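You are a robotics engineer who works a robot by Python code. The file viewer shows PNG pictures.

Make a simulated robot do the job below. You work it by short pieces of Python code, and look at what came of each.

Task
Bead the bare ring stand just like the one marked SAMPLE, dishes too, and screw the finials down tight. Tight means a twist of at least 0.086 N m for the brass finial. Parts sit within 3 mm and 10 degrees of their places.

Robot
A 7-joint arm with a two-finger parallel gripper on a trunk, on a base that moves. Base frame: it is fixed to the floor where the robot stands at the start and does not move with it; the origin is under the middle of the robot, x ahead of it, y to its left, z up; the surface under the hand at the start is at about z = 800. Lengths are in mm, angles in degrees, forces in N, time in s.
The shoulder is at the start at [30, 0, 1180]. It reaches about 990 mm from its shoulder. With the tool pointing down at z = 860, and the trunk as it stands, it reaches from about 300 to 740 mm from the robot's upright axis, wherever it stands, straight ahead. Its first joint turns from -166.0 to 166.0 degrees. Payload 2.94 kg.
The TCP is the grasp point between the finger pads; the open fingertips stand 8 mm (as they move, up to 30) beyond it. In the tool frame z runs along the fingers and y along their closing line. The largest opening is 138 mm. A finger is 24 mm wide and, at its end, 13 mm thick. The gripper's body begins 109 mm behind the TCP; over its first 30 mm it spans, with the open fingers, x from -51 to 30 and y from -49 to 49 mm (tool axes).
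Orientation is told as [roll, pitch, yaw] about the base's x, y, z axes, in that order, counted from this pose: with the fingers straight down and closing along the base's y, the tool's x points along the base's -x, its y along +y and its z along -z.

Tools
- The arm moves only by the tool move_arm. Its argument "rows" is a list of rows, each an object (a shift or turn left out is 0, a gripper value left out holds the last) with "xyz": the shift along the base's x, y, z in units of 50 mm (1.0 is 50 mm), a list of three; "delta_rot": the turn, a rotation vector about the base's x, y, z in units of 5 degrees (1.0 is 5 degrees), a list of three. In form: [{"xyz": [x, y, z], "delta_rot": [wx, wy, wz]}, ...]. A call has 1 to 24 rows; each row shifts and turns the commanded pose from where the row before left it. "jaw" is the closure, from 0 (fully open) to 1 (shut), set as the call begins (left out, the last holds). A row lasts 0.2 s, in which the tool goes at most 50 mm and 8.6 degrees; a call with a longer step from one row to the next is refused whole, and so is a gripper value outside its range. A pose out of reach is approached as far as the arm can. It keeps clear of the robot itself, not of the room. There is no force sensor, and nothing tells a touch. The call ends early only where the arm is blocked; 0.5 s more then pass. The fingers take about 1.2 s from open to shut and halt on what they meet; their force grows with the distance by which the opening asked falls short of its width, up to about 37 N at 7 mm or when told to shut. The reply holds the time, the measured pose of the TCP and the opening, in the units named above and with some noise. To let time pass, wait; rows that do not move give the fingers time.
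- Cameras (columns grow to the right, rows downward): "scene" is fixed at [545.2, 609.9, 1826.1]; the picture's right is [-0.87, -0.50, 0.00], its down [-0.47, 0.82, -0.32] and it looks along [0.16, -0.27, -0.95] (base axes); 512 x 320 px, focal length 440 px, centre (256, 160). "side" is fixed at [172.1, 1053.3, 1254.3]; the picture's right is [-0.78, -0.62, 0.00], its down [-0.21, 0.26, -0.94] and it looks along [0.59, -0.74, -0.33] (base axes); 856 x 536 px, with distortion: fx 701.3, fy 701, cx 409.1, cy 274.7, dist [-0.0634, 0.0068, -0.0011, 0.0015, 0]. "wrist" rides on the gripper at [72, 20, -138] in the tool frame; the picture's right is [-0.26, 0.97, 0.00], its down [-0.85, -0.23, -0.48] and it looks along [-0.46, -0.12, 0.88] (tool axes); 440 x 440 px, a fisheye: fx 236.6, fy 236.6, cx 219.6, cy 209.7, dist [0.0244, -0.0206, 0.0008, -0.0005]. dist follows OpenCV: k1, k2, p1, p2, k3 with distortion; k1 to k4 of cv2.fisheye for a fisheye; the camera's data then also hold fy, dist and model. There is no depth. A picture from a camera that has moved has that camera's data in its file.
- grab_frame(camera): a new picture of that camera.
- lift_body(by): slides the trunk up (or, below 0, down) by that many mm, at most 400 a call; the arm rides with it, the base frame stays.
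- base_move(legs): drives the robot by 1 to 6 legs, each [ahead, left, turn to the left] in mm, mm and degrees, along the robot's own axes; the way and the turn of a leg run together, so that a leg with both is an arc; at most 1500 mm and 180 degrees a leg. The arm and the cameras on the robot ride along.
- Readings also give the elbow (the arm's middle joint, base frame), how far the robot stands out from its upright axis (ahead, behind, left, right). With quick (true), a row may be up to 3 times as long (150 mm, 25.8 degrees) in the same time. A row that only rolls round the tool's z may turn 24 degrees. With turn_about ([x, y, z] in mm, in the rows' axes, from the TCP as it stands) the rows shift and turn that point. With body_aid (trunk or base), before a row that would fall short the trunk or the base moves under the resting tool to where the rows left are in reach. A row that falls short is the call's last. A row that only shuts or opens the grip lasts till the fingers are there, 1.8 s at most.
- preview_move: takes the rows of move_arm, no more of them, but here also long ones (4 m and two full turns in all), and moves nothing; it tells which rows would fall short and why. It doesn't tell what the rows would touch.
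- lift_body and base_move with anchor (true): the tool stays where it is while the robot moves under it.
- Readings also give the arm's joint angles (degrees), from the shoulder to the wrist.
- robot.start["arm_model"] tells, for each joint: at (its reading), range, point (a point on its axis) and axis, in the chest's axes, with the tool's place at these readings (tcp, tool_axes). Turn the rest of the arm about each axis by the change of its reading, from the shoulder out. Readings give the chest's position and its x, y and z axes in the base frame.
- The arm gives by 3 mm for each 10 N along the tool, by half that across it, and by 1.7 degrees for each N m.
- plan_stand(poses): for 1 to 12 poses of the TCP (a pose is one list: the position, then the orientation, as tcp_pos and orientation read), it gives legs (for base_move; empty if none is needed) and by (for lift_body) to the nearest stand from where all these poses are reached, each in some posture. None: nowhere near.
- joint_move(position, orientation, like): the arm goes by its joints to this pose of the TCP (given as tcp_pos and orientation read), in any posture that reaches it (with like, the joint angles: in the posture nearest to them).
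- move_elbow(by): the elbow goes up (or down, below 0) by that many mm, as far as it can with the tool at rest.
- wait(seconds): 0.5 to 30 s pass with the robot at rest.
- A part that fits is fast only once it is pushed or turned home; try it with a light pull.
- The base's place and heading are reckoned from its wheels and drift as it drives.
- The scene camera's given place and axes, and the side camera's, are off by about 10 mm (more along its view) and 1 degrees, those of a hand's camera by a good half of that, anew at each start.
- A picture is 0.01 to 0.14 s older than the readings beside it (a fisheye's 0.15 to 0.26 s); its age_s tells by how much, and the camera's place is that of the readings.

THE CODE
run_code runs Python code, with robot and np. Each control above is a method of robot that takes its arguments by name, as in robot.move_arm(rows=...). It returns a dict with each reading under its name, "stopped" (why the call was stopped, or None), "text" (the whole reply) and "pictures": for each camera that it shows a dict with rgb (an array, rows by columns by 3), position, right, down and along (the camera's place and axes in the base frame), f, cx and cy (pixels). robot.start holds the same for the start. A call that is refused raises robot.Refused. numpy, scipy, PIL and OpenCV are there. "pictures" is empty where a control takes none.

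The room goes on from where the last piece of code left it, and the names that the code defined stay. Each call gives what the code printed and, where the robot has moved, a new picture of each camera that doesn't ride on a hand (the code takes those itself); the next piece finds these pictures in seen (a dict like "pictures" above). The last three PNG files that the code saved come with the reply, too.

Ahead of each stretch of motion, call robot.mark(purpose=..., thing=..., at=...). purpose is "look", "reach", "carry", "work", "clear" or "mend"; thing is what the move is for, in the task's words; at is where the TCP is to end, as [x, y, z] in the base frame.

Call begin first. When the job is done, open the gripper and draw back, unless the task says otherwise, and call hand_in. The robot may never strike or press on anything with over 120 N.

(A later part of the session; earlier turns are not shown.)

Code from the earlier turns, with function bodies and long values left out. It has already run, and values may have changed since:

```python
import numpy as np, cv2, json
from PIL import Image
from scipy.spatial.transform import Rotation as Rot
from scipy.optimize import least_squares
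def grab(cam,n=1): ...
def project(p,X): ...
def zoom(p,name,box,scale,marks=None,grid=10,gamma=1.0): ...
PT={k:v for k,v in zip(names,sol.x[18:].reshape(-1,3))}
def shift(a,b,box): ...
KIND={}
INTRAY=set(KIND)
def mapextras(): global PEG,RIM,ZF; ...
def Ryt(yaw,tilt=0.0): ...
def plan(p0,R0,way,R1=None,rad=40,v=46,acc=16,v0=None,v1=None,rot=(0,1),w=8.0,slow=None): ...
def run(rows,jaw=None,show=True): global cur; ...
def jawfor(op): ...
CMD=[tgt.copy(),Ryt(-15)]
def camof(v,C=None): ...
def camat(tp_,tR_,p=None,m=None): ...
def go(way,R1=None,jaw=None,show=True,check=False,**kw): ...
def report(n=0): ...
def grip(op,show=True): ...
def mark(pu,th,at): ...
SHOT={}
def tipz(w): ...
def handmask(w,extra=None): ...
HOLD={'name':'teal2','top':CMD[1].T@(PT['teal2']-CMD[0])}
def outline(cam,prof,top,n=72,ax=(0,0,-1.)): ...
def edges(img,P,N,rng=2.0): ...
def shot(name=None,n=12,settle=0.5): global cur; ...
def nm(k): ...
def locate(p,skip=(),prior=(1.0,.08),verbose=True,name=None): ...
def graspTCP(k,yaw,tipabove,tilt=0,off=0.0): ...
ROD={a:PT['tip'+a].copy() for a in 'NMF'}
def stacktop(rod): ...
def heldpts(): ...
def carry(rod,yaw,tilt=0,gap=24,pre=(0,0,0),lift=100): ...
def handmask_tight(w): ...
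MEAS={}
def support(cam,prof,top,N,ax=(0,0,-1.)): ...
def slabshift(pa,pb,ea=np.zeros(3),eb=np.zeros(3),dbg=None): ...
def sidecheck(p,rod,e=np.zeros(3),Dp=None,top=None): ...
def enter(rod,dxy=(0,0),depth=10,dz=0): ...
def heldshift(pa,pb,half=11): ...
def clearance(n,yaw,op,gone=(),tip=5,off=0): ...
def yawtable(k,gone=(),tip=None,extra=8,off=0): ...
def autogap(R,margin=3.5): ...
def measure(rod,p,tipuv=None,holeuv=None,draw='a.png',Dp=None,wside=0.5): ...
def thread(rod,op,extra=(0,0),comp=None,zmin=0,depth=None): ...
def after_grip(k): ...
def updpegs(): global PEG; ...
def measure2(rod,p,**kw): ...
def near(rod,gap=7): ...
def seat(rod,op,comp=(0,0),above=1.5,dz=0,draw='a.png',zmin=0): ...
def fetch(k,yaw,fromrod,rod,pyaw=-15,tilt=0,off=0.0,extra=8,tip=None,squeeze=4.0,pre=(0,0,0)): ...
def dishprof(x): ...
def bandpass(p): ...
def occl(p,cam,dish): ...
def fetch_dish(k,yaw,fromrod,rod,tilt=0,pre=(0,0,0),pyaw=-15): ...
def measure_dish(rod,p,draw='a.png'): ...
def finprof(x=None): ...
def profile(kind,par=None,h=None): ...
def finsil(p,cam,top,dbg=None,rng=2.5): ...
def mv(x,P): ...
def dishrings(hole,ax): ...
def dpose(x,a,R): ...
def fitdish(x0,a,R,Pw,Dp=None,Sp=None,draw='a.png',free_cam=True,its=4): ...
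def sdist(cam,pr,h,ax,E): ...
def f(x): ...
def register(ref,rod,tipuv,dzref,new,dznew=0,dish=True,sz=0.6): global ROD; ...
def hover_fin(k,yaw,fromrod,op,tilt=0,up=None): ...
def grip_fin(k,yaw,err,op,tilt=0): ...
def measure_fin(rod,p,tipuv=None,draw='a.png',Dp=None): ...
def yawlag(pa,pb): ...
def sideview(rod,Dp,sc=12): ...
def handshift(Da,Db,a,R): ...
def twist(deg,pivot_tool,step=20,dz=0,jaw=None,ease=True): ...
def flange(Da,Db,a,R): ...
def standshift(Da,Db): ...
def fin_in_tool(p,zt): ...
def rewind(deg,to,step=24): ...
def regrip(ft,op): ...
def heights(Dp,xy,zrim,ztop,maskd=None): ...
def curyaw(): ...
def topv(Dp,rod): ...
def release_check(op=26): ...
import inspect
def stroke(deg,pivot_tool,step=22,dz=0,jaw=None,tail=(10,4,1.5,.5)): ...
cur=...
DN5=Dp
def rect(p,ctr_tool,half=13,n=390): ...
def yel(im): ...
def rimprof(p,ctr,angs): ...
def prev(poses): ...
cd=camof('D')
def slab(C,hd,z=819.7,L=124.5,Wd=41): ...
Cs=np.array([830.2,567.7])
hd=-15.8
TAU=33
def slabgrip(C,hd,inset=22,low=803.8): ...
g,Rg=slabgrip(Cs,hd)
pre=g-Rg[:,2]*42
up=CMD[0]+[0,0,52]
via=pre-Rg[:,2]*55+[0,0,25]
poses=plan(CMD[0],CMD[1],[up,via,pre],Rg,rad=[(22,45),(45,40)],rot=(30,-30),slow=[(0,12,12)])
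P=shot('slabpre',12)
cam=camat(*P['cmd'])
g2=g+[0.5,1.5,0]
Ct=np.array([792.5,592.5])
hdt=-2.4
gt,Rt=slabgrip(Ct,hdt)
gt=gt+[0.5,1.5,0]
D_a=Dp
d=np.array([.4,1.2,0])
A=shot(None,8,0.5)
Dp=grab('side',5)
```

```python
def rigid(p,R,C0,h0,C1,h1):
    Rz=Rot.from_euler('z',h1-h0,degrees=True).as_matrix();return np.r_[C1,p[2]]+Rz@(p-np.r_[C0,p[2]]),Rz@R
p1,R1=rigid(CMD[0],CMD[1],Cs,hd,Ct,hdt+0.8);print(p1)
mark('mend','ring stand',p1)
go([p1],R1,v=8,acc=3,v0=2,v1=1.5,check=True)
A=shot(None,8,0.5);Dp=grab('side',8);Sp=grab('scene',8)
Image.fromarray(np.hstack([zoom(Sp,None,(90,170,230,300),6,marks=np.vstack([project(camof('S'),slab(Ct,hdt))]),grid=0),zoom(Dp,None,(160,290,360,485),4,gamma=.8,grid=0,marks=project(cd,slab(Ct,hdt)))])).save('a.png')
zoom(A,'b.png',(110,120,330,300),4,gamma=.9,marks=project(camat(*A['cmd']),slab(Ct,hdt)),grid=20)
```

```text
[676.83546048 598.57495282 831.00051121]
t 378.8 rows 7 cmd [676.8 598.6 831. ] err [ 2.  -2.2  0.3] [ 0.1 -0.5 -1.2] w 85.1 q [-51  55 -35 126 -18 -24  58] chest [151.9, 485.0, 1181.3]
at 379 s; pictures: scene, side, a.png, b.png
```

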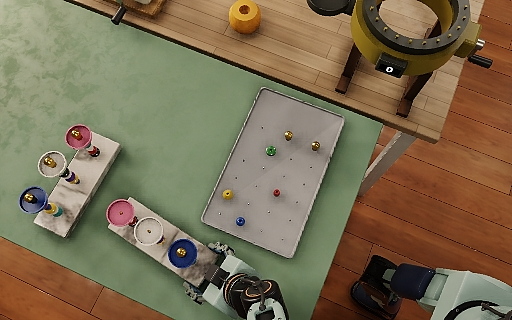

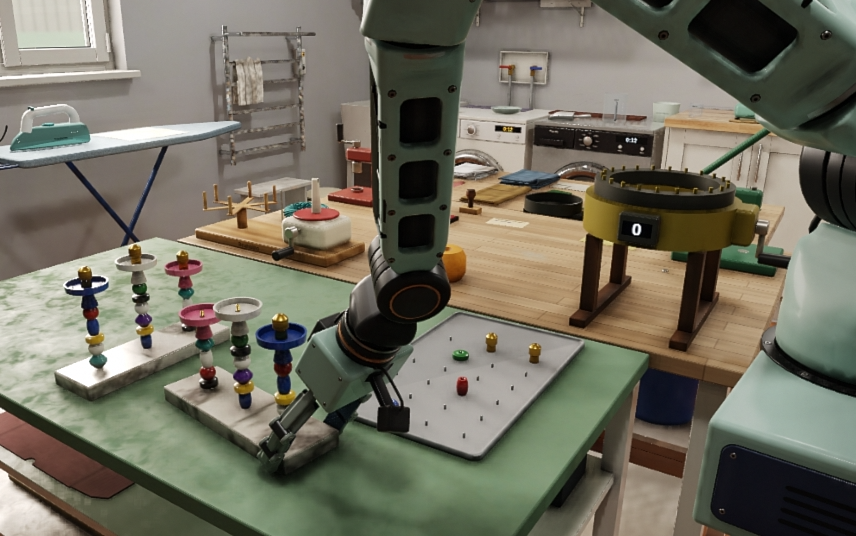

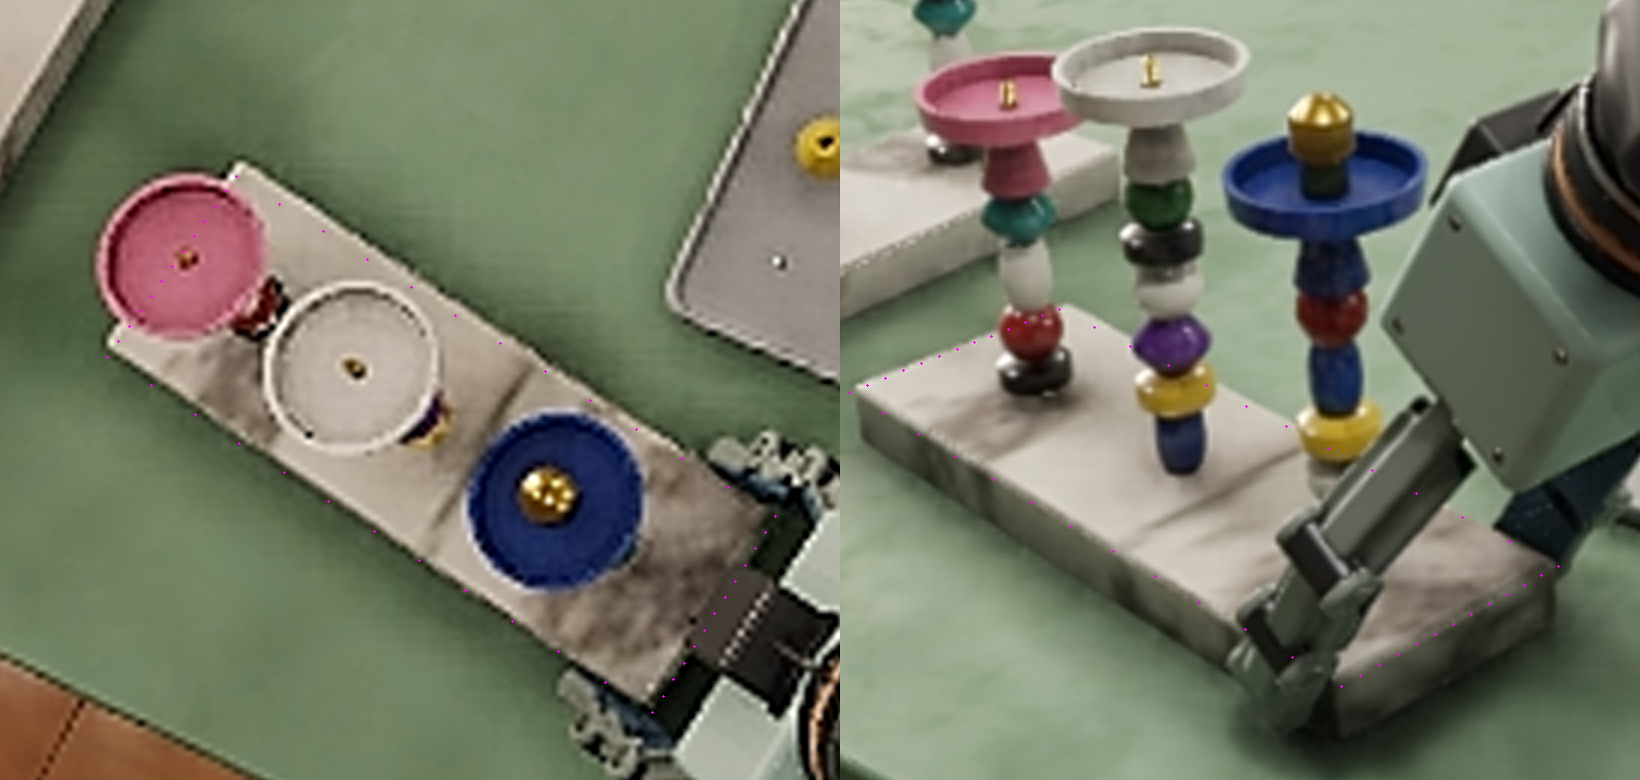

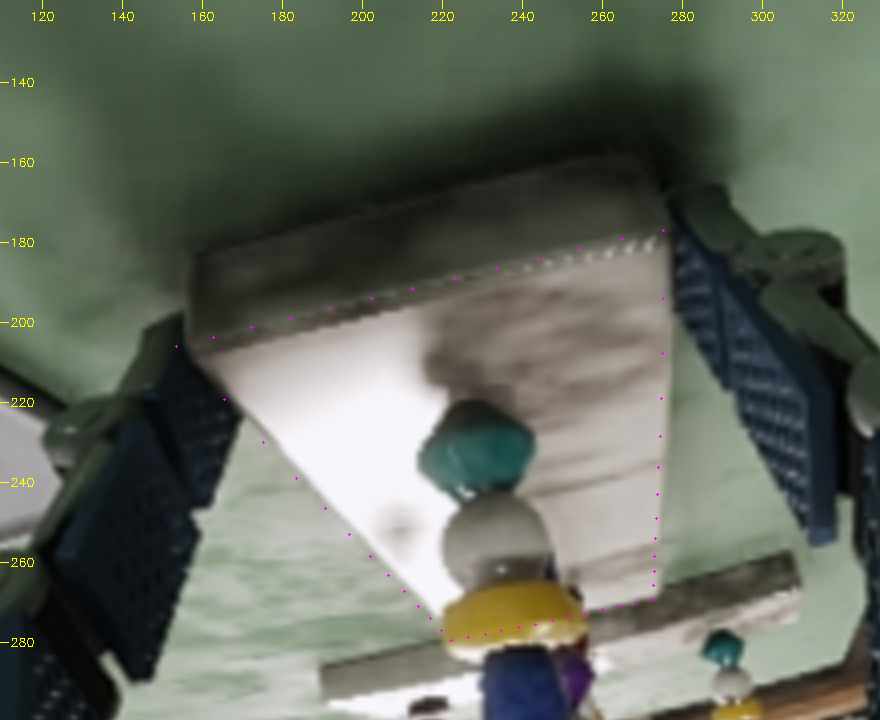

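```python
cs=camof('S');Dn,Sn=Dp,Sp
ims=[]
for rod in 'FM':
    off={'F':79.8,'M':0}[rod];guess=np.r_[795+off,589.5-off*.05,ROD[rod][2]]
    u=project(cd,guess)[0].round().astype(int);us=project(cs,guess)[0].round().astype(int);uo=project(cd,ROD[rod])[0].round().astype(int)
    ims.append(np.hstack([zoom(Dn,None,(u[0]-10,u[1]-8,u[0]+10,u[1]+12),20,marks=project(cd,guess),grid=2),zoom(Sn,None,(us[0]-10,us[1]-10,us[0]+10,us[1]+10),20,marks=project(cs,guess),grid=2),zoom(D_a,None,(uo[0]-10,uo[1]-8,uo[0]+10,uo[1]+12),20,marks=project(cd,ROD[rod]),grid=2)]))
    print(rod,project(cd,guess),project(cs,guess),project(cd,ROD[rod]))
Image.fromarray(np.vstack(ims)).save('a.png')
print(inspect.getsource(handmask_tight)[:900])
```

```text
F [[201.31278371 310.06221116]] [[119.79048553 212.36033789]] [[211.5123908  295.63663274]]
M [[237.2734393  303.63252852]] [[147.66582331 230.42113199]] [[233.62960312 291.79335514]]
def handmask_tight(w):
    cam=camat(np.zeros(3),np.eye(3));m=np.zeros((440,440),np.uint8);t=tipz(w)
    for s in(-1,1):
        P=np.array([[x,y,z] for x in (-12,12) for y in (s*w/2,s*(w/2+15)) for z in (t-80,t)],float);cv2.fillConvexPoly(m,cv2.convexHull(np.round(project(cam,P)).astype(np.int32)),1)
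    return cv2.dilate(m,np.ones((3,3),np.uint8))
at 379 s; pictures: a.png
```

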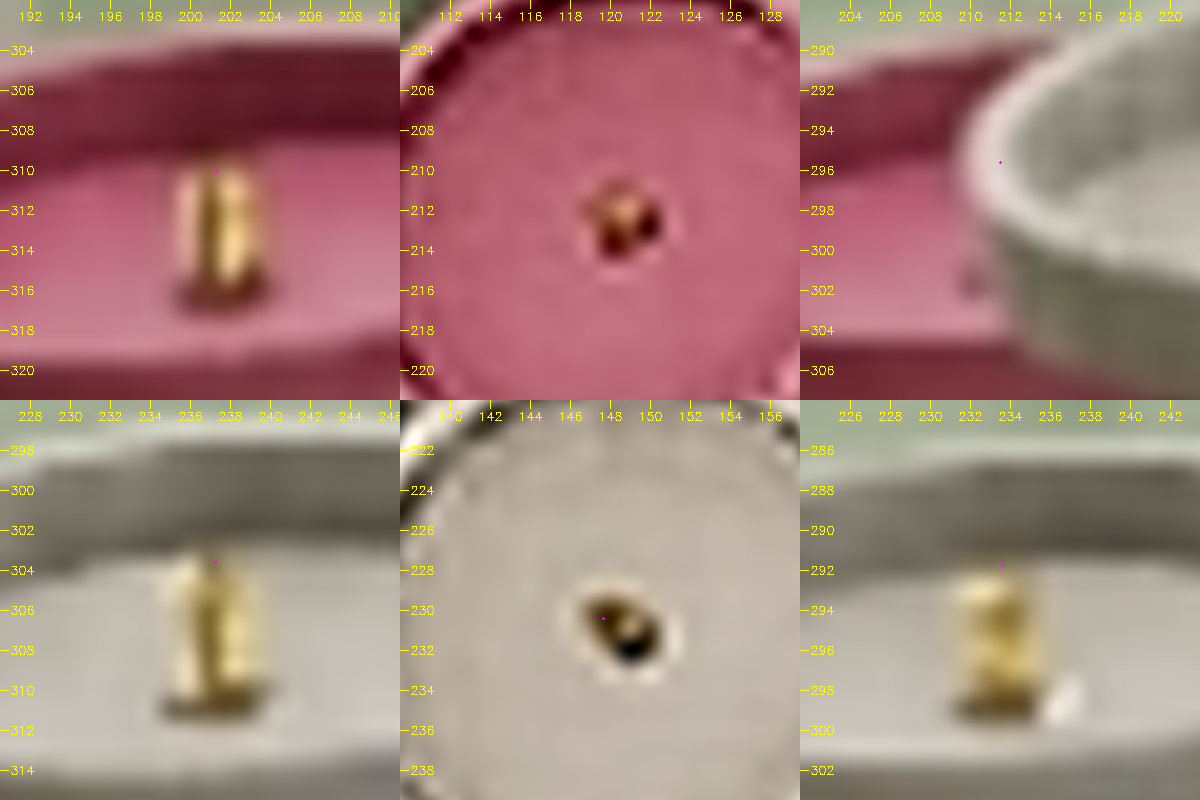

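```python
RODMID={k:v.copy() for k,v in ROD.items()}
ROD['M'][:2]=[795.0,589.5];ROD['F'][:2]=[874.7,585.4];ROD['N'][:2]=[715.2,593.6]
mark('clear','ring stand',CMD[0]-CMD[1][:,2]*50);grip(96,show=False)
k='fin2';yaw=62
g,R=graspTCP(k,yaw,11.5,0,0);hv=np.r_[g[:2],max(ZF+78,g[2]+32)]
back=CMD[0]-CMD[1][:,2]*62
way=[back,np.array([648,440,915.]),hv+[0,0,30],hv]
kw=dict(rad=[(26,50),(60,60),(70,28)],rot=(110,-25),slow=[(0,15,12)])
for p,R_ in plan(CMD[0],CMD[1],way,R,**kw): print(p.round(0),(p+R_@np.array([-51,0,-109])).round(0),np.round(np.degrees(np.arccos(-R_[2,2])),0))
mark('reach','brass finial',g)
go(way,R,check=True,**kw)
P=shot('p_'+k,14)
dz=-0.3;cam=camat(CMD[0]+[0,0,dz],CMD[1]);dbg=[];w,s=finsil(P,cam,PT[k]+[.5,.8,0],dbg,3)
err=np.r_[(PT[k]-w)[:2],dz];print('err by finial',err.round(2),'grow %.2f'%s[1],s[2].round(2))
c=project(cam,w)[0].round().astype(int);zoom(P,'g.png',(c[0]-22,c[1]-26,c[0]+22,c[1]+16),12,gamma=.8,marks=dbg[0],grid=0)
Dp=grab('side',8);print(shift(Dn['rgb'],Dp['rgb'],(160,290,305,350)))
```

```text
[671. 599. 840.] [655. 599. 959.] 33.0
[663. 599. 852.] [647. 599. 971.] 33.0
[649. 593. 876.] [632. 593. 995.] 33.0
[644. 555. 892.] [ 628.  555. 1011.] 33.0
[646. 520. 899.] [ 633.  522. 1019.] 31.0
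[647. 487. 905.] [ 641.  492. 1026.] 27.0
[648. 453. 910.] [ 649.  462. 1030.] 24.0
[650. 419. 913.] [ 656.  432. 1033.] 20.0
[652. 385. 914.] [ 664.  403. 1032.] 17.0
[655. 351. 913.] [ 671.  375. 1030.] 13.0
[658. 317. 913.] [ 677.  346. 1028.] 9.0
[660. 282. 912.] [ 682.  319. 1024.] 5.0
[663. 249. 906.] [ 686.  292. 1016.] 1.0
[665. 228. 891.] [ 688.  273. 1000.] 0.0
[665. 226. 881.] [689. 271. 990.] 0.0
t 383.6 rows 15 cmd [664.7 226.2 881. ] err [-2.2 -0.   3.3] [0.2 0.1 0.1] w 95.7 q [   0   57  -43   90 -133  -52   58] chest [151.3, 485.3, 1181.2]
err by finial [-1.49 -1.27 -0.3 ] grow 0.22 [0.11 0.11]
[0.15 0.02]
at 384 s; pictures: scene, side, g.png
```

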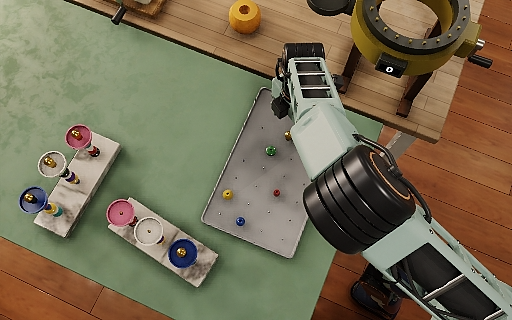

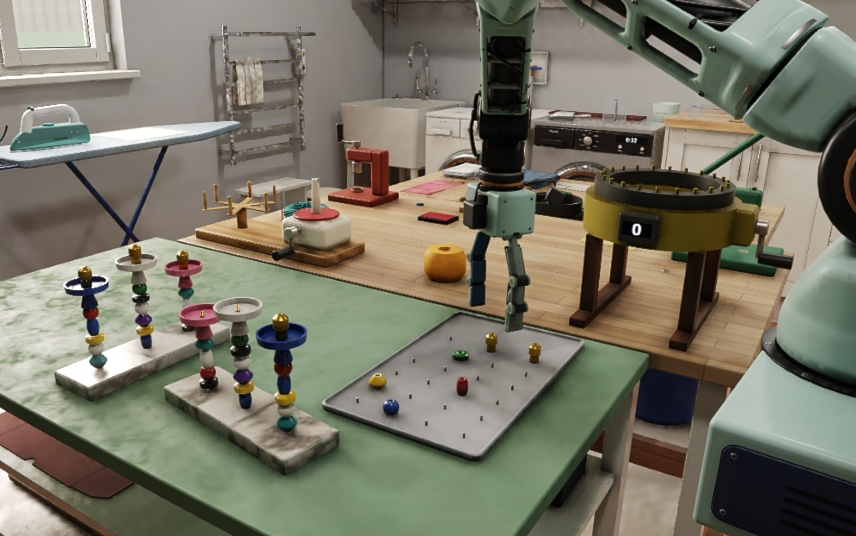

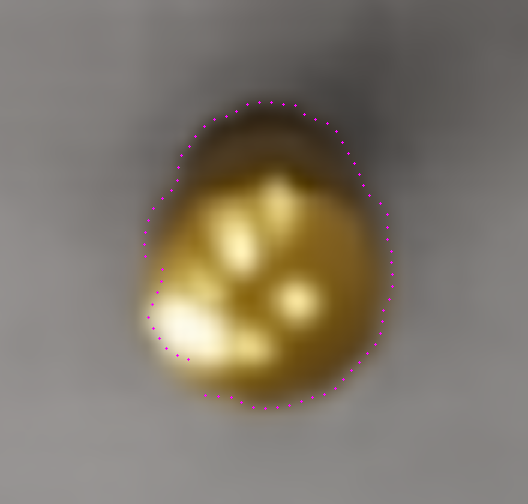

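```python
print(cur['text'])
def prevseq(rod,y0,y1,dz=33):
    p=ROD[rod]+[0,0,dz];ys=np.linspace(curyaw(),y0,5)[1:];pts=np.linspace(CMD[0]+[0,0,100],p+[0,0,60],5)[1:]
    poses=[(CMD[0]+[0,0,100],CMD[1])]+[(a,Ryt(y)) for a,y in zip(pts,ys)]+[(p,Ryt(y0))]+[(p,Ryt(y)) for y in np.linspace(y0,y1,17)[1:]]
    return prev(poses)
for rod in 'MF':
    for y0,y1 in [(168,-150),(338,20),(320,5),(300,-10),(350,30)]:
        print(rod,y0,y1,prevseq(rod,y0,y1)[:330].replace('\n',' | '))
```

```text
time: 384.1
tcp_pos: [662.6, 226.3, 884.4]
orientation: [0.2, -0.1, 62.1]
width: 95.7
joint angles: [-0.4, 57.2, -42.9, 90.3, -133.2, -51.9, 58.0]
elbow: [499.4, 461.1, 1352.3]
trunk travel left (down, up): [-400.0, 54.0]
robot x, y, heading: [146.4, 486.2, -0.3]
stands out: [580.0, 283.0, 283.0, 336.0]
chest position: [151.3, 485.3, 1181.2]
chest axes: [[1.0, -0.0058, 0.0], [0.0058, 1.0, 0.0], [0.0, 0.0, 1.0]]
M 168 -150 would fall short: row 16, 17, 18, 19, 20, 21, 22 (row 16: joint 7 at its end (1 is at the shoulder); short by 0.0 mm and 13.0 degrees; another posture of the arm reaches the last pose; with body_aid the robot looks for a place from which the rows are in reach)
M 338 20 every row is in reach
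M 320 5 every row is in reach
M 300 -10 every row is in reach
M 350 30 every row is in reach
F 168 -150 would fall short: row 15, 16, 17, 18, 19, 20, 21, 22 (row 15: joint 7 at its end (1 is at the shoulder); short by 2.0 mm and 9.0 degrees; another posture of the arm reaches the last pose; with body_aid the robot looks for a place from which the rows are in reach)
F 338 20 every row is in reach
F 320 5 every row is in reach
F 300 -10 would fall short: row 22 (row 22: joint 7 at its end (1 is at the shoulder); short by 2.0 mm and 8.0 degrees; another posture of the arm reaches the last pose; with body_aid the robot looks for a place from which the rows are in reach)
F 350 30 every row is in reach
at 384 s; pictures: scene, side
```

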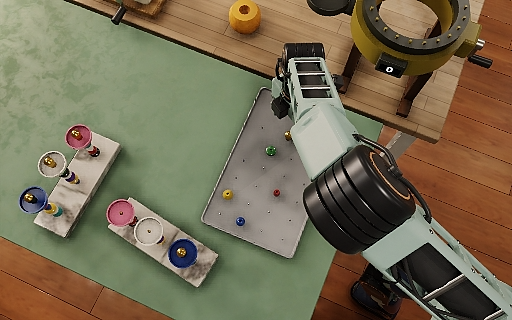

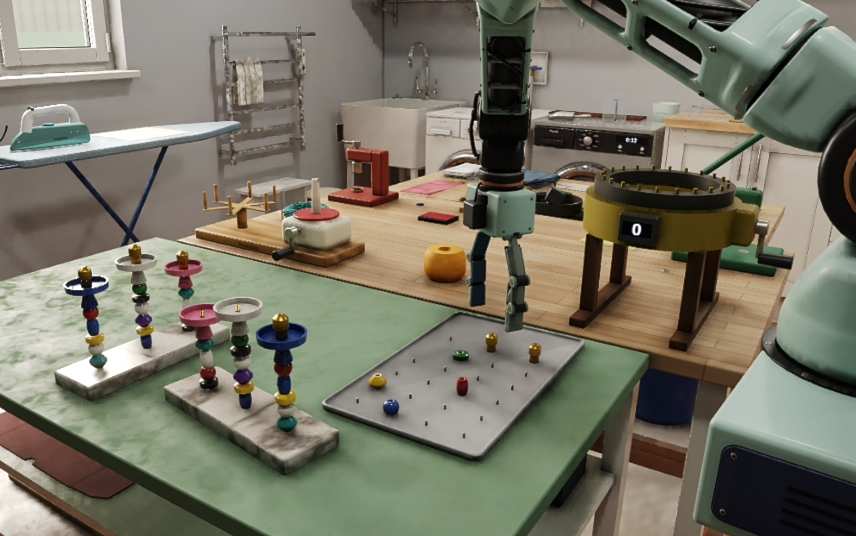

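```python
import types
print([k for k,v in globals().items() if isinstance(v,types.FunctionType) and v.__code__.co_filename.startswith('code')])
print(list(SHOT.keys()))
zoom(P,'a.png',(0,0,440,440),2,marks=project(camat(*P['cmd']),np.array([PT[k] for k in INTRAY]+[np.r_[PT[k][:2],ZF] for k in PT if k in KIND and k not in INTRAY])),grid=0)
```

```text
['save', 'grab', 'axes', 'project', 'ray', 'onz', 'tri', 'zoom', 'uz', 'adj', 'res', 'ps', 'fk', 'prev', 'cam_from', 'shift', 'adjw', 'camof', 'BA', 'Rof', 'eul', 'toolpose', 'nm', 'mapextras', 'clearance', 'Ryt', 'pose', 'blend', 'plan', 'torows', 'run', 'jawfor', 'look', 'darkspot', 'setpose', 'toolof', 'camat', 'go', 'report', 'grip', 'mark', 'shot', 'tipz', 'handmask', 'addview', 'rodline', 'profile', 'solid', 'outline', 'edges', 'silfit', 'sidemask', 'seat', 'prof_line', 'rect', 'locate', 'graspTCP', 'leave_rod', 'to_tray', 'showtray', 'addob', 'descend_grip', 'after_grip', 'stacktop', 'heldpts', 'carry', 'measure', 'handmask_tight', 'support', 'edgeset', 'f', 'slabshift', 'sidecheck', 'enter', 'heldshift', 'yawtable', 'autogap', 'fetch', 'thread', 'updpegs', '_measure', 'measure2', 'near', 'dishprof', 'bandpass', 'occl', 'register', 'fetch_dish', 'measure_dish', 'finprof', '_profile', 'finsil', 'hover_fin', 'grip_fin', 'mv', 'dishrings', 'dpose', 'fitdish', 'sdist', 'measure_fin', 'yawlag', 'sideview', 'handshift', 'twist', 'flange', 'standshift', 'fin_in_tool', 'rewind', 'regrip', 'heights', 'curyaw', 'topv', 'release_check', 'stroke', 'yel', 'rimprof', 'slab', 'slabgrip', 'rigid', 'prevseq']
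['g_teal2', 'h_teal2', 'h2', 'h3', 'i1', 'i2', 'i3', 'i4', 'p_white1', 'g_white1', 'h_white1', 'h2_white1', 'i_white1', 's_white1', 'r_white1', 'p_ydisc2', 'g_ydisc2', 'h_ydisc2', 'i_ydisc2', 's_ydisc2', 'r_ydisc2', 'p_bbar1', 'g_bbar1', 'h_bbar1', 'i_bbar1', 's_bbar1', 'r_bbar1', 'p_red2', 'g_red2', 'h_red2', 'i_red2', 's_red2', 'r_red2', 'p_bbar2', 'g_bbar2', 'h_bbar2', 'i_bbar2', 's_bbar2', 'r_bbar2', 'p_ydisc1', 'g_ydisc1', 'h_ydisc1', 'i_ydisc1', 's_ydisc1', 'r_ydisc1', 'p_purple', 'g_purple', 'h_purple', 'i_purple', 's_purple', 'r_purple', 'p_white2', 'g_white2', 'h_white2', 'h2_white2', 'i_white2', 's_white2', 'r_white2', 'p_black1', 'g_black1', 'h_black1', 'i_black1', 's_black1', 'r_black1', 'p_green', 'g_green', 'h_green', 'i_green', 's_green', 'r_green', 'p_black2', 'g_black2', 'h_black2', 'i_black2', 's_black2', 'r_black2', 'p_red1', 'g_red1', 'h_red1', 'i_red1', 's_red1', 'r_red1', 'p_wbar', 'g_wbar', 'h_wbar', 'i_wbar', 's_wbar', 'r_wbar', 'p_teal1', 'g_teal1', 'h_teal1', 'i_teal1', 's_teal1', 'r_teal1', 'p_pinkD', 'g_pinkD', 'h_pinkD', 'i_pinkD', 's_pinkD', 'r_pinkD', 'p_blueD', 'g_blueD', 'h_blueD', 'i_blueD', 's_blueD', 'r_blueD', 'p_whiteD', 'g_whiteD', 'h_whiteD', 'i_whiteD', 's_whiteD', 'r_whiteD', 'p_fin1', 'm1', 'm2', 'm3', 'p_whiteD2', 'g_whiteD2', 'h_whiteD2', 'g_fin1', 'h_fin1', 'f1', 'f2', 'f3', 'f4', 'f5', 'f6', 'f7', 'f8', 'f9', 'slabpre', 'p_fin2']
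at 384 s; pictures: a.png
```

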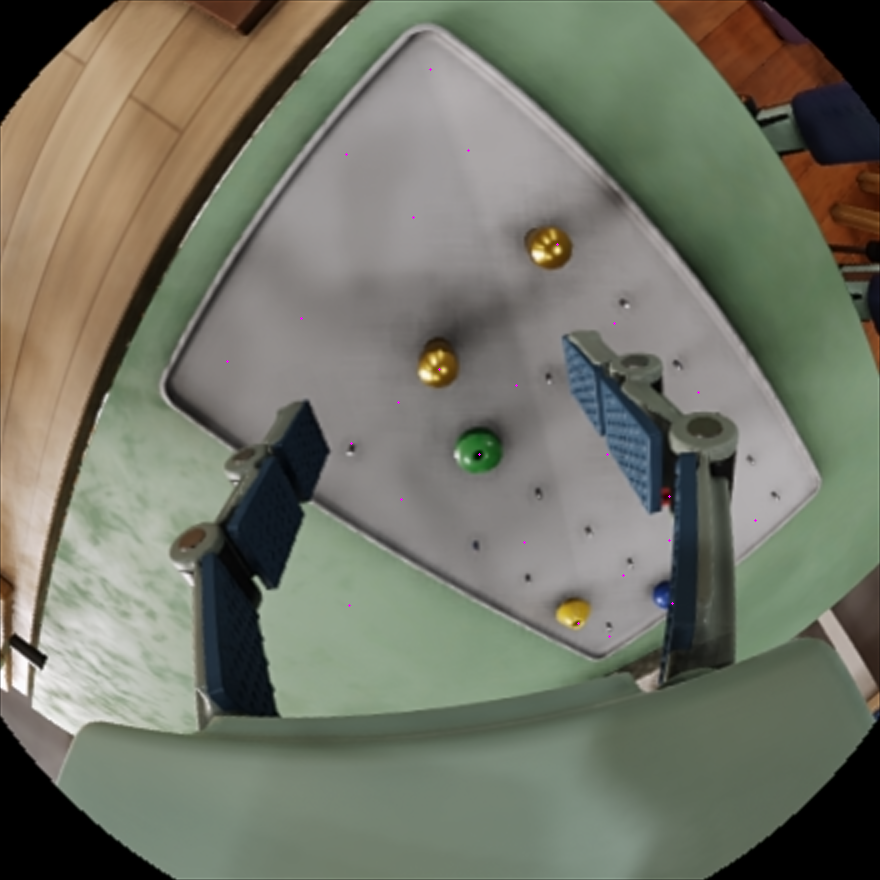

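```python
def ringview(D,a,R,sc=8):
    th=np.radians(np.arange(0,360,15));pts=np.array([a+R@np.array([31*np.cos(t),31*np.sin(t),-178]) for t in th])
    box=np.array([a+R@np.array([x,y,-109.]) for x in(-30,30) for y in(-49,49)])
    u=project(cd,a+R@np.array([0,0,-150.]))[0].round().astype(int)
    return zoom(D,None,(u[0]-48,u[1]-45,u[0]+48,u[1]+50),sc,marks=project(cd,np.vstack([pts,box])),grid=0,gamma=.7)
Dq=grab('side',8)
Image.fromarray(np.hstack([ringview(DN5,np.array([753.2,591.1,977.4]),Ryt(158)),ringview(Dq,CMD[0],CMD[1])])).save('a.png')
print(locate(P,prior=(3,.2)))
print(locate(SHOT['p_fin1'],prior=(3,.2)))
```

```text
located by 1 holes: err [-0.97  0.1  -0.27 -0.    0.01  0.  ] sd [1.01 1.43 2.56] rms px 0.01
(array([-9.65135473e-01,  1.00278646e-01, -2.72819849e-01, -5.87819736e-04,
        5.21230447e-03,  3.91057318e-03]), [('gdisc', array([238.70150437, 227.21124538]))])
(array([0., 0., 0., 0., 0., 0.]), [])
at 384 s; pictures: a.png
```

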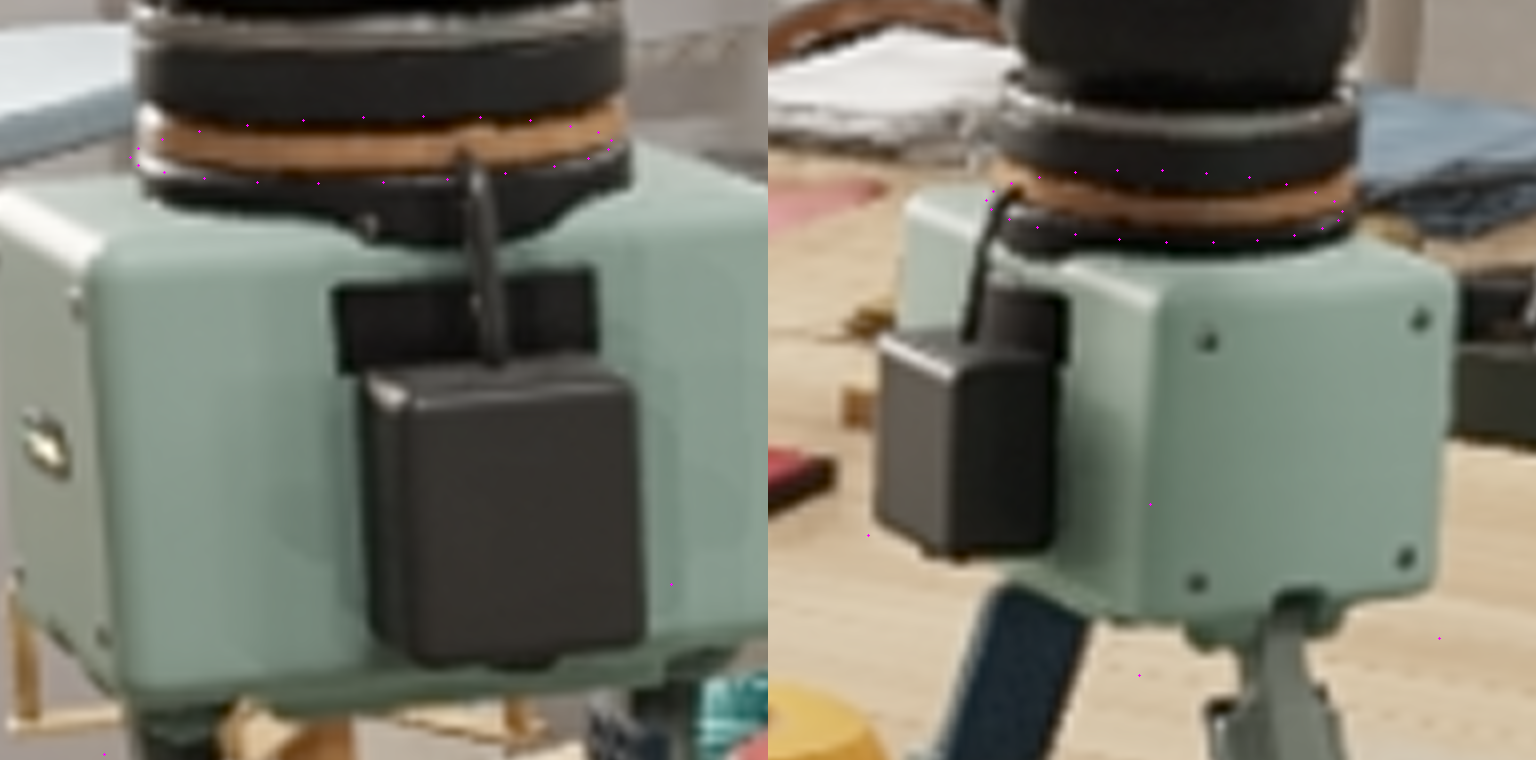

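```python
dz=2.6;cam=camat(CMD[0]+[0,0,dz],CMD[1]);dbg=[];w,s=finsil(P,cam,PT[k]+[.5,.8,0],dbg,3)
err=np.r_[(PT[k]-w)[:2],dz-.4];print('err by finial',err.round(2),'grow %.2f'%s[1])
g,R=graspTCP(k,yaw,11.5,0,0);g=g-err
mark('reach','brass finial',g);go([np.r_[g[:2],CMD[0][2]-14],g],jaw=jawfor(28),rad=10,v=12,acc=6)
G0=shot(None,8,0.5);print(cur['tcp_pos'],cur['width']);ft,db,s=fin_in_tool(G0,11.2);print('fin in tool',ft.round(2))
Dq=grab('side',8);u=project(cd,PT[k])[0].round().astype(int)
Image.fromarray(np.hstack([zoom(G0,None,(192,177,248,233),9,gamma=.8,marks=db),zoom(Dq,None,(u[0]-28,u[1]-28,u[0]+28,u[1]+28),9,gamma=.8)])).save('a.png')
```

```text
err by finial [-2.19 -2.05  2.2 ] grow 0.39
t 385.5 rows 5 cmd [666.9 228.3 840.6] err [-1.   0.6  1.1] [-0.2 -0.2 -0.1] w 27.7 q [   1   61  -41   90 -130  -48   57] chest [151.3, 485.2, 1181.2]
[665.7, 229.0, 841.8] 27.7
fin in tool [-0.68 -0.14 11.2 ]
at 386 s; pictures: scene, side, a.png
```

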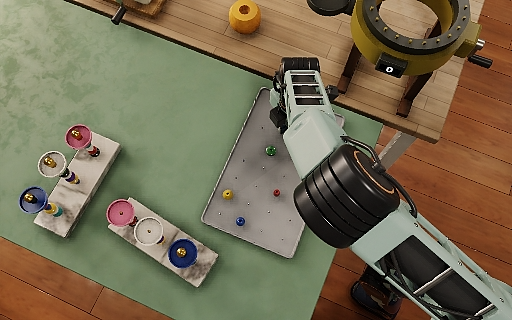

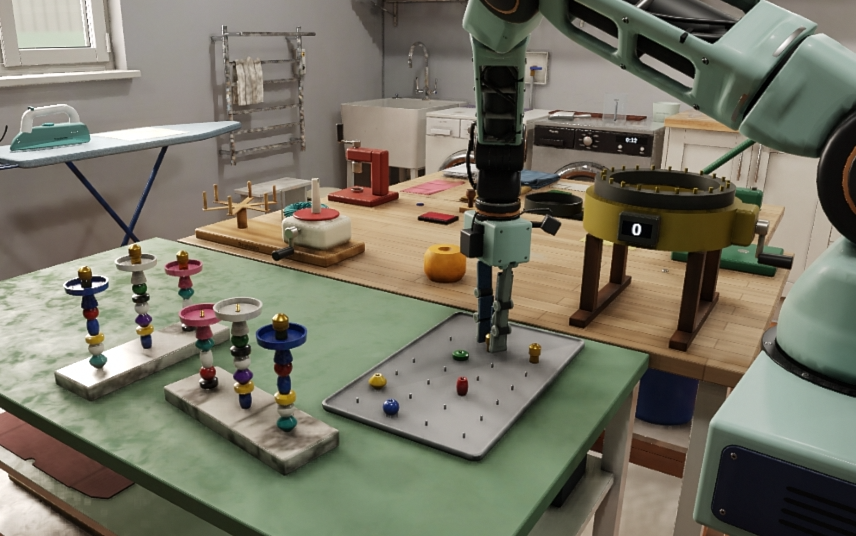

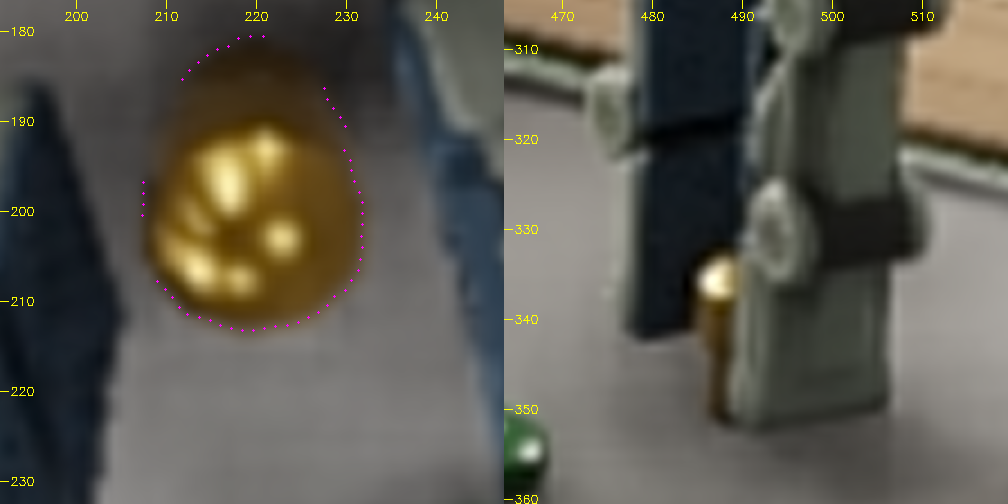

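```python
mark('reach','brass finial',CMD[0]);grip(13.0)
G=shot('g_'+k,14,0.5);INTRAY.discard(k);zt=10.2
top,db,s=fin_in_tool(G,zt);print('top in tool',top.round(2),cur['width'],cur['tcp_pos']);top[1]=0.05
HOLD.update(name=k,top=top,uv=None,R=CMD[1].copy(),G=G,w=cur['width'],ax=CMD[1].T@np.array([0,0,-1.]))
gap=autogap(Ryt(168),5);print('gap',gap)
assert 17<cur['width']<19
carry('M',168,gap=gap)
H=shot('h_'+k,16);print(cur['tcp_pos'],cur['width']);off=measure_fin('M',H)
```

```text
t 387.0 rows 1 cmd [666.9 228.3 840.6] err [-1.1  0.7  1.3] [-0.2 -0.2 -0.1] w 18.0 q [   1   61  -41   90 -130  -48   57] chest [151.3, 485.3, 1181.2]
top in tool [-0.22 -0.11 10.2 ] 18.0 [665.8, 229.0, 841.9]
gap 30
t 391.9 rows 19 cmd [ 795.2  589.5 1026.3] err [-1.2 -2.9  1.8] [ 0.1 -0.   0.2] w 18.0 q [ -32   54  -44   66 -144  -73    2] chest [150.6, 486.6, 1182.0]
[794.1, 586.6, 1028.2] 18.0
finial in tool [-0.42 -0.09 10.2 ] tip [219.21 175.79] pred [219.21 175.79] along -0.23 lateral 0.09 | side wants 1.19 (wrist -0.04) dz 1.26 move [ 0.17 -0.18] v [-0.9   0.44] left [0.6 0.8 0. ]
at 392 s; pictures: scene, side, a.png
```

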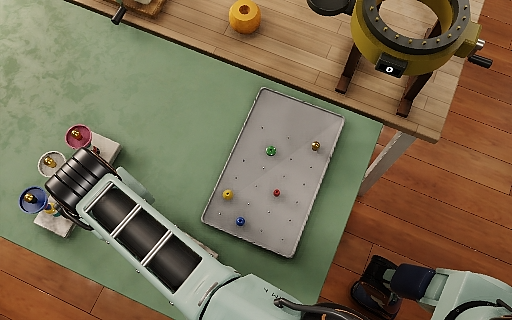

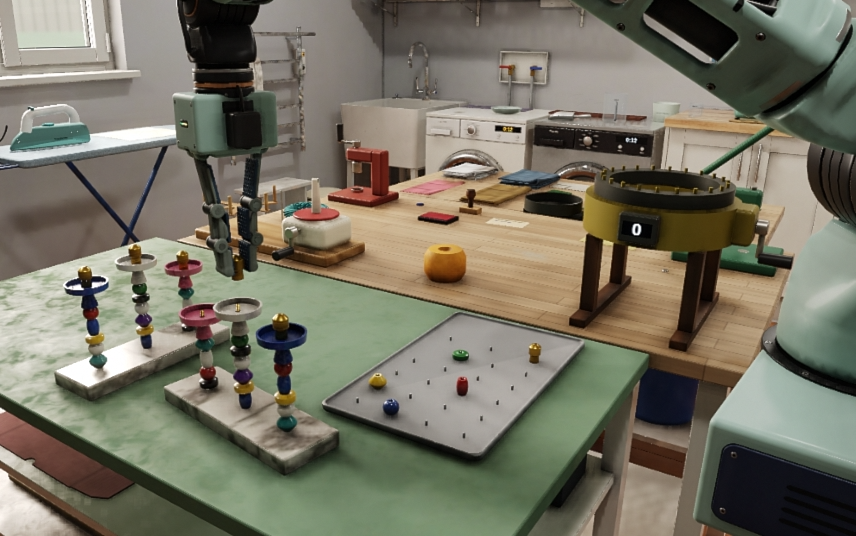

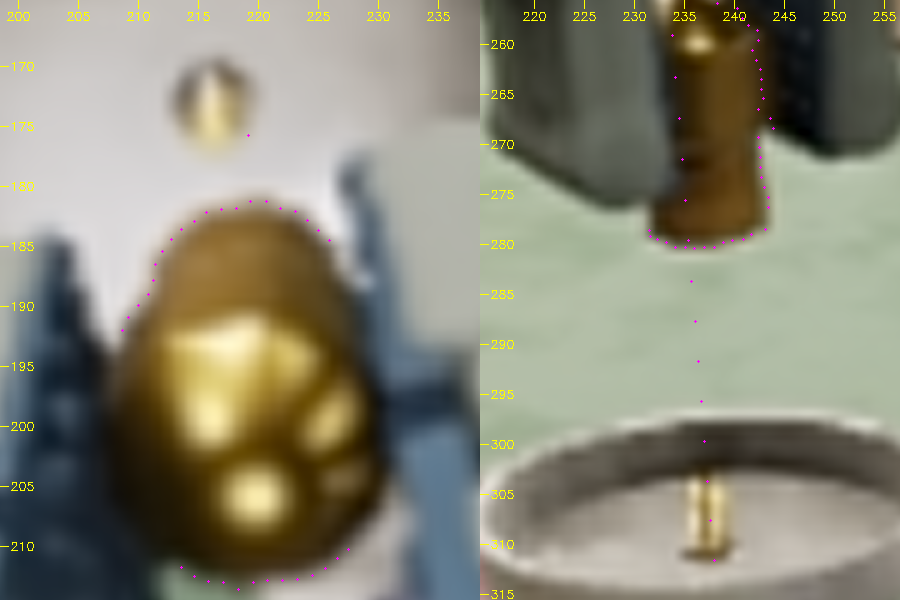

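```python
off=measure_fin('M',H,tipuv=np.array([216.3,175.4]),draw=None)
def neck(Dp,rod,zbot):
    """finial's neck against the rod in the side picture: (left offset mm, bottom over tip mm)"""
    c=np.r_[ROD[rod][:2],ROD[rod][2]+zbot];u=project(cd,c+[0,0,2.5])[0];us=np.arange(u[0]-12,u[0]+12,.1)
    return us,u
top,bot=heldpts();zreal=MEAS['dz']
tgt=np.r_[CMD[0][:2]+off,ROD['M'][2]+4-(CMD[1]@bot)[2]-1.5];print(tgt)
mark('carry','brass finial',tgt-[0,0,9])
go([np.r_[tgt[:2],CMD[0][2]-12],tgt],rad=8,v=10,acc=5,v1=2)
I1=shot('i_'+k,16);Dq=grab('side',10);print(cur['tcp_pos'])
def pair(I,Dq,rod,dz):
    cam=camat(I['cmd'][0]+[0,0,dz],I['cmd'][1]);th=np.radians(np.arange(0,360,10));top,bot=heldpts();ax=(I['cmd'][0]+I['cmd'][1]@top)[:2]
    ring=np.c_[ax[0]+RD*np.cos(th),ax[1]+RD*np.sin(th),np.full(36,ROD[rod][2]-1.7)]
    u=project(cd,ROD[rod])[0].round().astype(int);mk=project(cd,np.array([np.r_[ROD[rod][:2],z] for z in np.arange(ROD[rod][2]-10,ROD[rod][2]+40,5)]))
    return np.hstack([zoom(I,None,(175,145,265,235),8,gamma=.8,marks=project(cam,ring),grid=0),zoom(Dq,None,(u[0]-22,u[1]-30,u[0]+23,u[1]+15),16,gamma=.8,marks=mk,grid=2)])
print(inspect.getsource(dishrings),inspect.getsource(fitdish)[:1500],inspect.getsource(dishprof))
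RD=27.0
Image.fromarray(pair(I1,Dq,'M',1.5)).save('a.png')
```

```text
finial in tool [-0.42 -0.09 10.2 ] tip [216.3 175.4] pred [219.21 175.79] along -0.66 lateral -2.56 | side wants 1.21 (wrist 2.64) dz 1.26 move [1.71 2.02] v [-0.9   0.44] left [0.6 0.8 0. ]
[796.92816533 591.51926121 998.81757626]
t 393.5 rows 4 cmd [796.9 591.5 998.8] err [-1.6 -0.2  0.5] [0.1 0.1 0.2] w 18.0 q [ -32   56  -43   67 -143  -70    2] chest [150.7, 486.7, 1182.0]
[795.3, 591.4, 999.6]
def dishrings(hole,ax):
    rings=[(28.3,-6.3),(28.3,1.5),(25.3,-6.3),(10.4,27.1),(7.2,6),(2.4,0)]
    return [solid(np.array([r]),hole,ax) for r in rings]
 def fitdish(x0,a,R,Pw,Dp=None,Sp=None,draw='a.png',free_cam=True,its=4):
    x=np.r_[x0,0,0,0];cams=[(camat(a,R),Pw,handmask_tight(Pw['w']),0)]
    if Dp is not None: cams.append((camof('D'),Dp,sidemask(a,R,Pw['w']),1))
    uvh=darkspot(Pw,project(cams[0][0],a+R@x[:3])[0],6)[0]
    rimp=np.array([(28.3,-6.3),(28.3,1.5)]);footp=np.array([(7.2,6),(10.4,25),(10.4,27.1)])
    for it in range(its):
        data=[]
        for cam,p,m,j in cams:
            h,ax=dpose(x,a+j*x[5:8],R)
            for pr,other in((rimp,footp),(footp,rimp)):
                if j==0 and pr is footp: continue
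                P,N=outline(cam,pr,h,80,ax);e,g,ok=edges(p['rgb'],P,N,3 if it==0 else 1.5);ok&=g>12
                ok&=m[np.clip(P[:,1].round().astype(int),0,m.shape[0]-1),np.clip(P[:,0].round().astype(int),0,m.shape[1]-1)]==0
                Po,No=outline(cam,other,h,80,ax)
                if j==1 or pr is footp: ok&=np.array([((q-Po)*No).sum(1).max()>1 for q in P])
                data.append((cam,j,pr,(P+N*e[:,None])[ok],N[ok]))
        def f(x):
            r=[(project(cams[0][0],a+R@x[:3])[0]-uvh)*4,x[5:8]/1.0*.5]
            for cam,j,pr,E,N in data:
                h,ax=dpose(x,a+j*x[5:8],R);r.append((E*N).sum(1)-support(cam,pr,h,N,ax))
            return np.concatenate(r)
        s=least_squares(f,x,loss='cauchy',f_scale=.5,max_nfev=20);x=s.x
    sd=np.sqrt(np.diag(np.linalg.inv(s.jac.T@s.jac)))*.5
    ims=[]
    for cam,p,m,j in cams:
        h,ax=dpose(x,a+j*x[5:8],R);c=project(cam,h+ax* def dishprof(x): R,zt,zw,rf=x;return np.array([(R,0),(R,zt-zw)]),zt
at 394 s; pictures: scene, side, a.png
```

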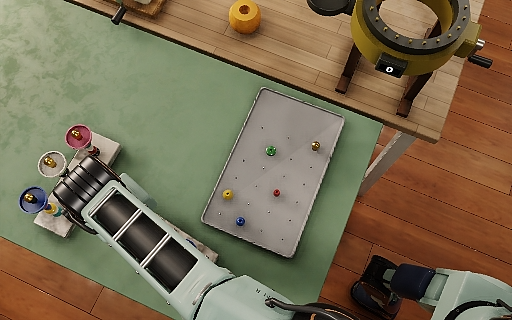

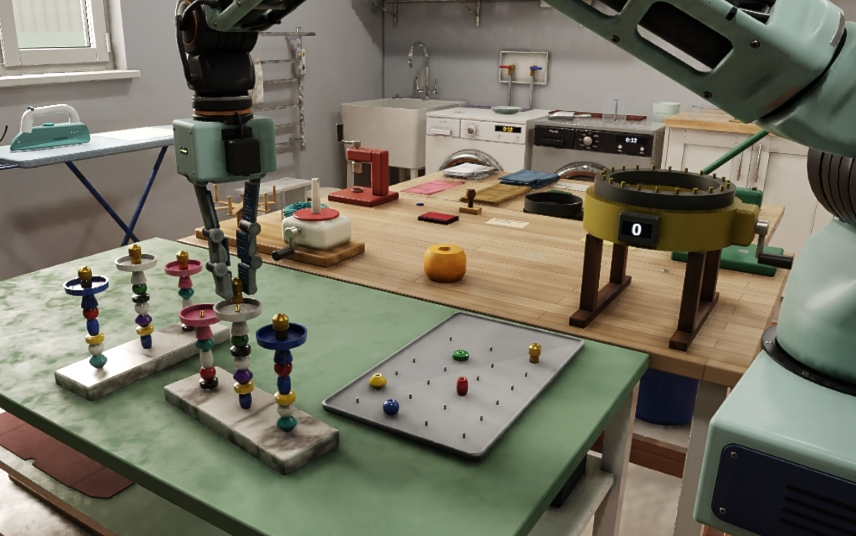

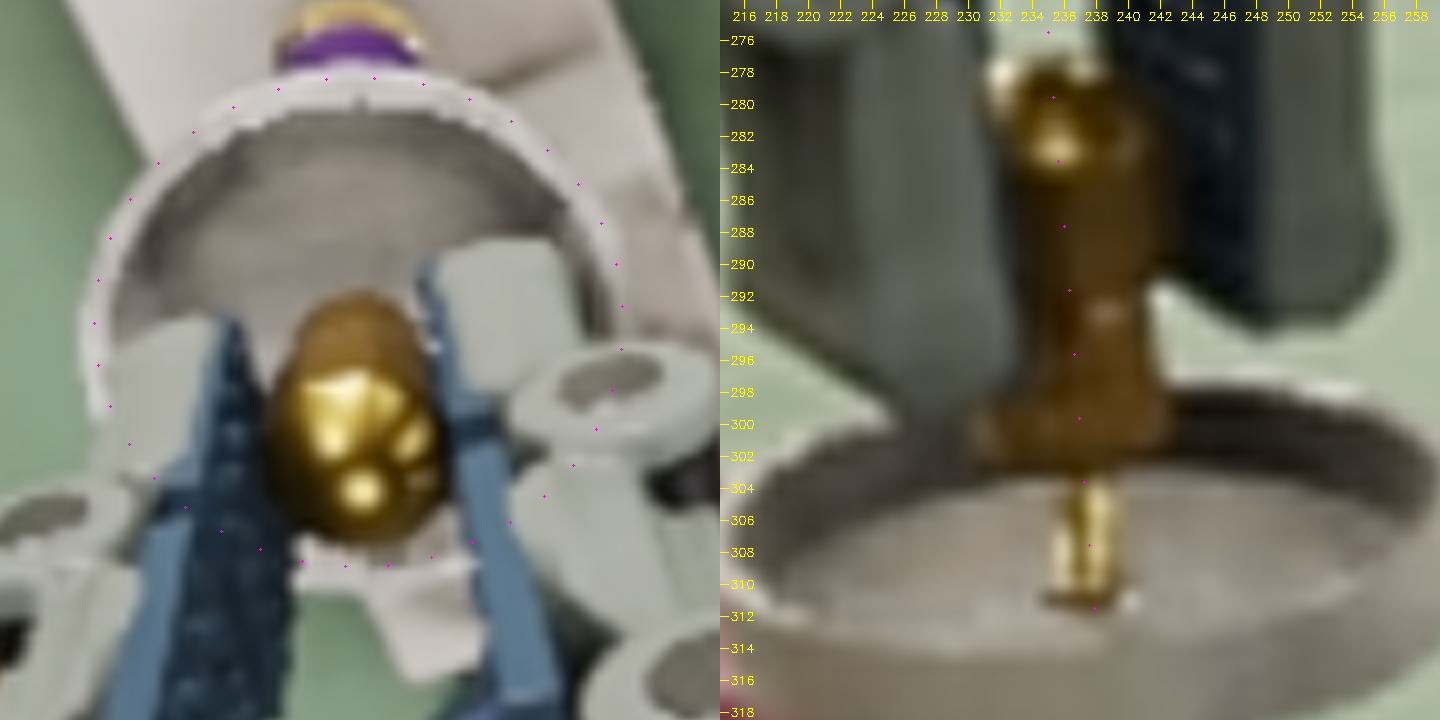

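```python
def rimfit(I,rod,dz,dbg=None):
    """centre of the dish's outline, less the held finial's axis (xy), in a wrist shot"""
    cp,cR=I['cmd'];cam=camat(cp+[0,0,dz],cR);top,bot=heldpts();ax=(cp+cR@top)[:2];m=handmask(I['w']);pr=np.array([(28.3,-6.3),(28.3,1.5)])
    x=np.r_[ax,ROD[rod][2]-8]
    for it in range(4):
        P,N=outline(cam,pr,x,120);e,g,ok=edges(I['rgb'],P,N,3 if it==0 else 1.5);ok&=g>8
        ok&=handmask_tight(I['w'])[P[:,1].round().astype(int),P[:,0].round().astype(int)]==0
        if I['w']<40: ok&=~((np.abs(P[:,0]-219)>12)&(P[:,1]>np.where(P[:,0]<219,190,183)))
        E,Nn=(P+N*e[:,None])[ok],N[ok]
        s=least_squares(lambda y:np.r_[(E*Nn).sum(1)-support(cam,pr,y,Nn),(y[2]-ROD[rod][2]+8)*.3],x,loss='cauchy',f_scale=.4);x=s.x
    if dbg is not None: dbg.append(E)
    return np.r_[x[:2]-ax,x[2]-ROD[rod][2]+8]
db=[];a=rimfit(H,'M',1.3,db);b=rimfit(I1,'M',0.8,db);print('hover: dish-axis',a.round(2),'tip-axis',off.round(2),' now',b.round(2),' => tip-axis now',(b-a)[:2]+off)
print('lag',yawlag(H,I1).round(2))
Image.fromarray(np.hstack([zoom(p,None,(175,135,265,225),8,gamma=.8,marks=d,grid=0) for p,d in zip((H,I1),db)])).save('a.png')
```

```text
hover: dish-axis [0.47 3.05 0.36] tip-axis [1.71 2.02]  now [-3.25  2.09 -8.33]  => tip-axis now [-2.01368419  1.05968691]
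lag [ 0.24  0.17 -1.58 -0.03  0.01 -0.04]
at 394 s; pictures: a.png
```

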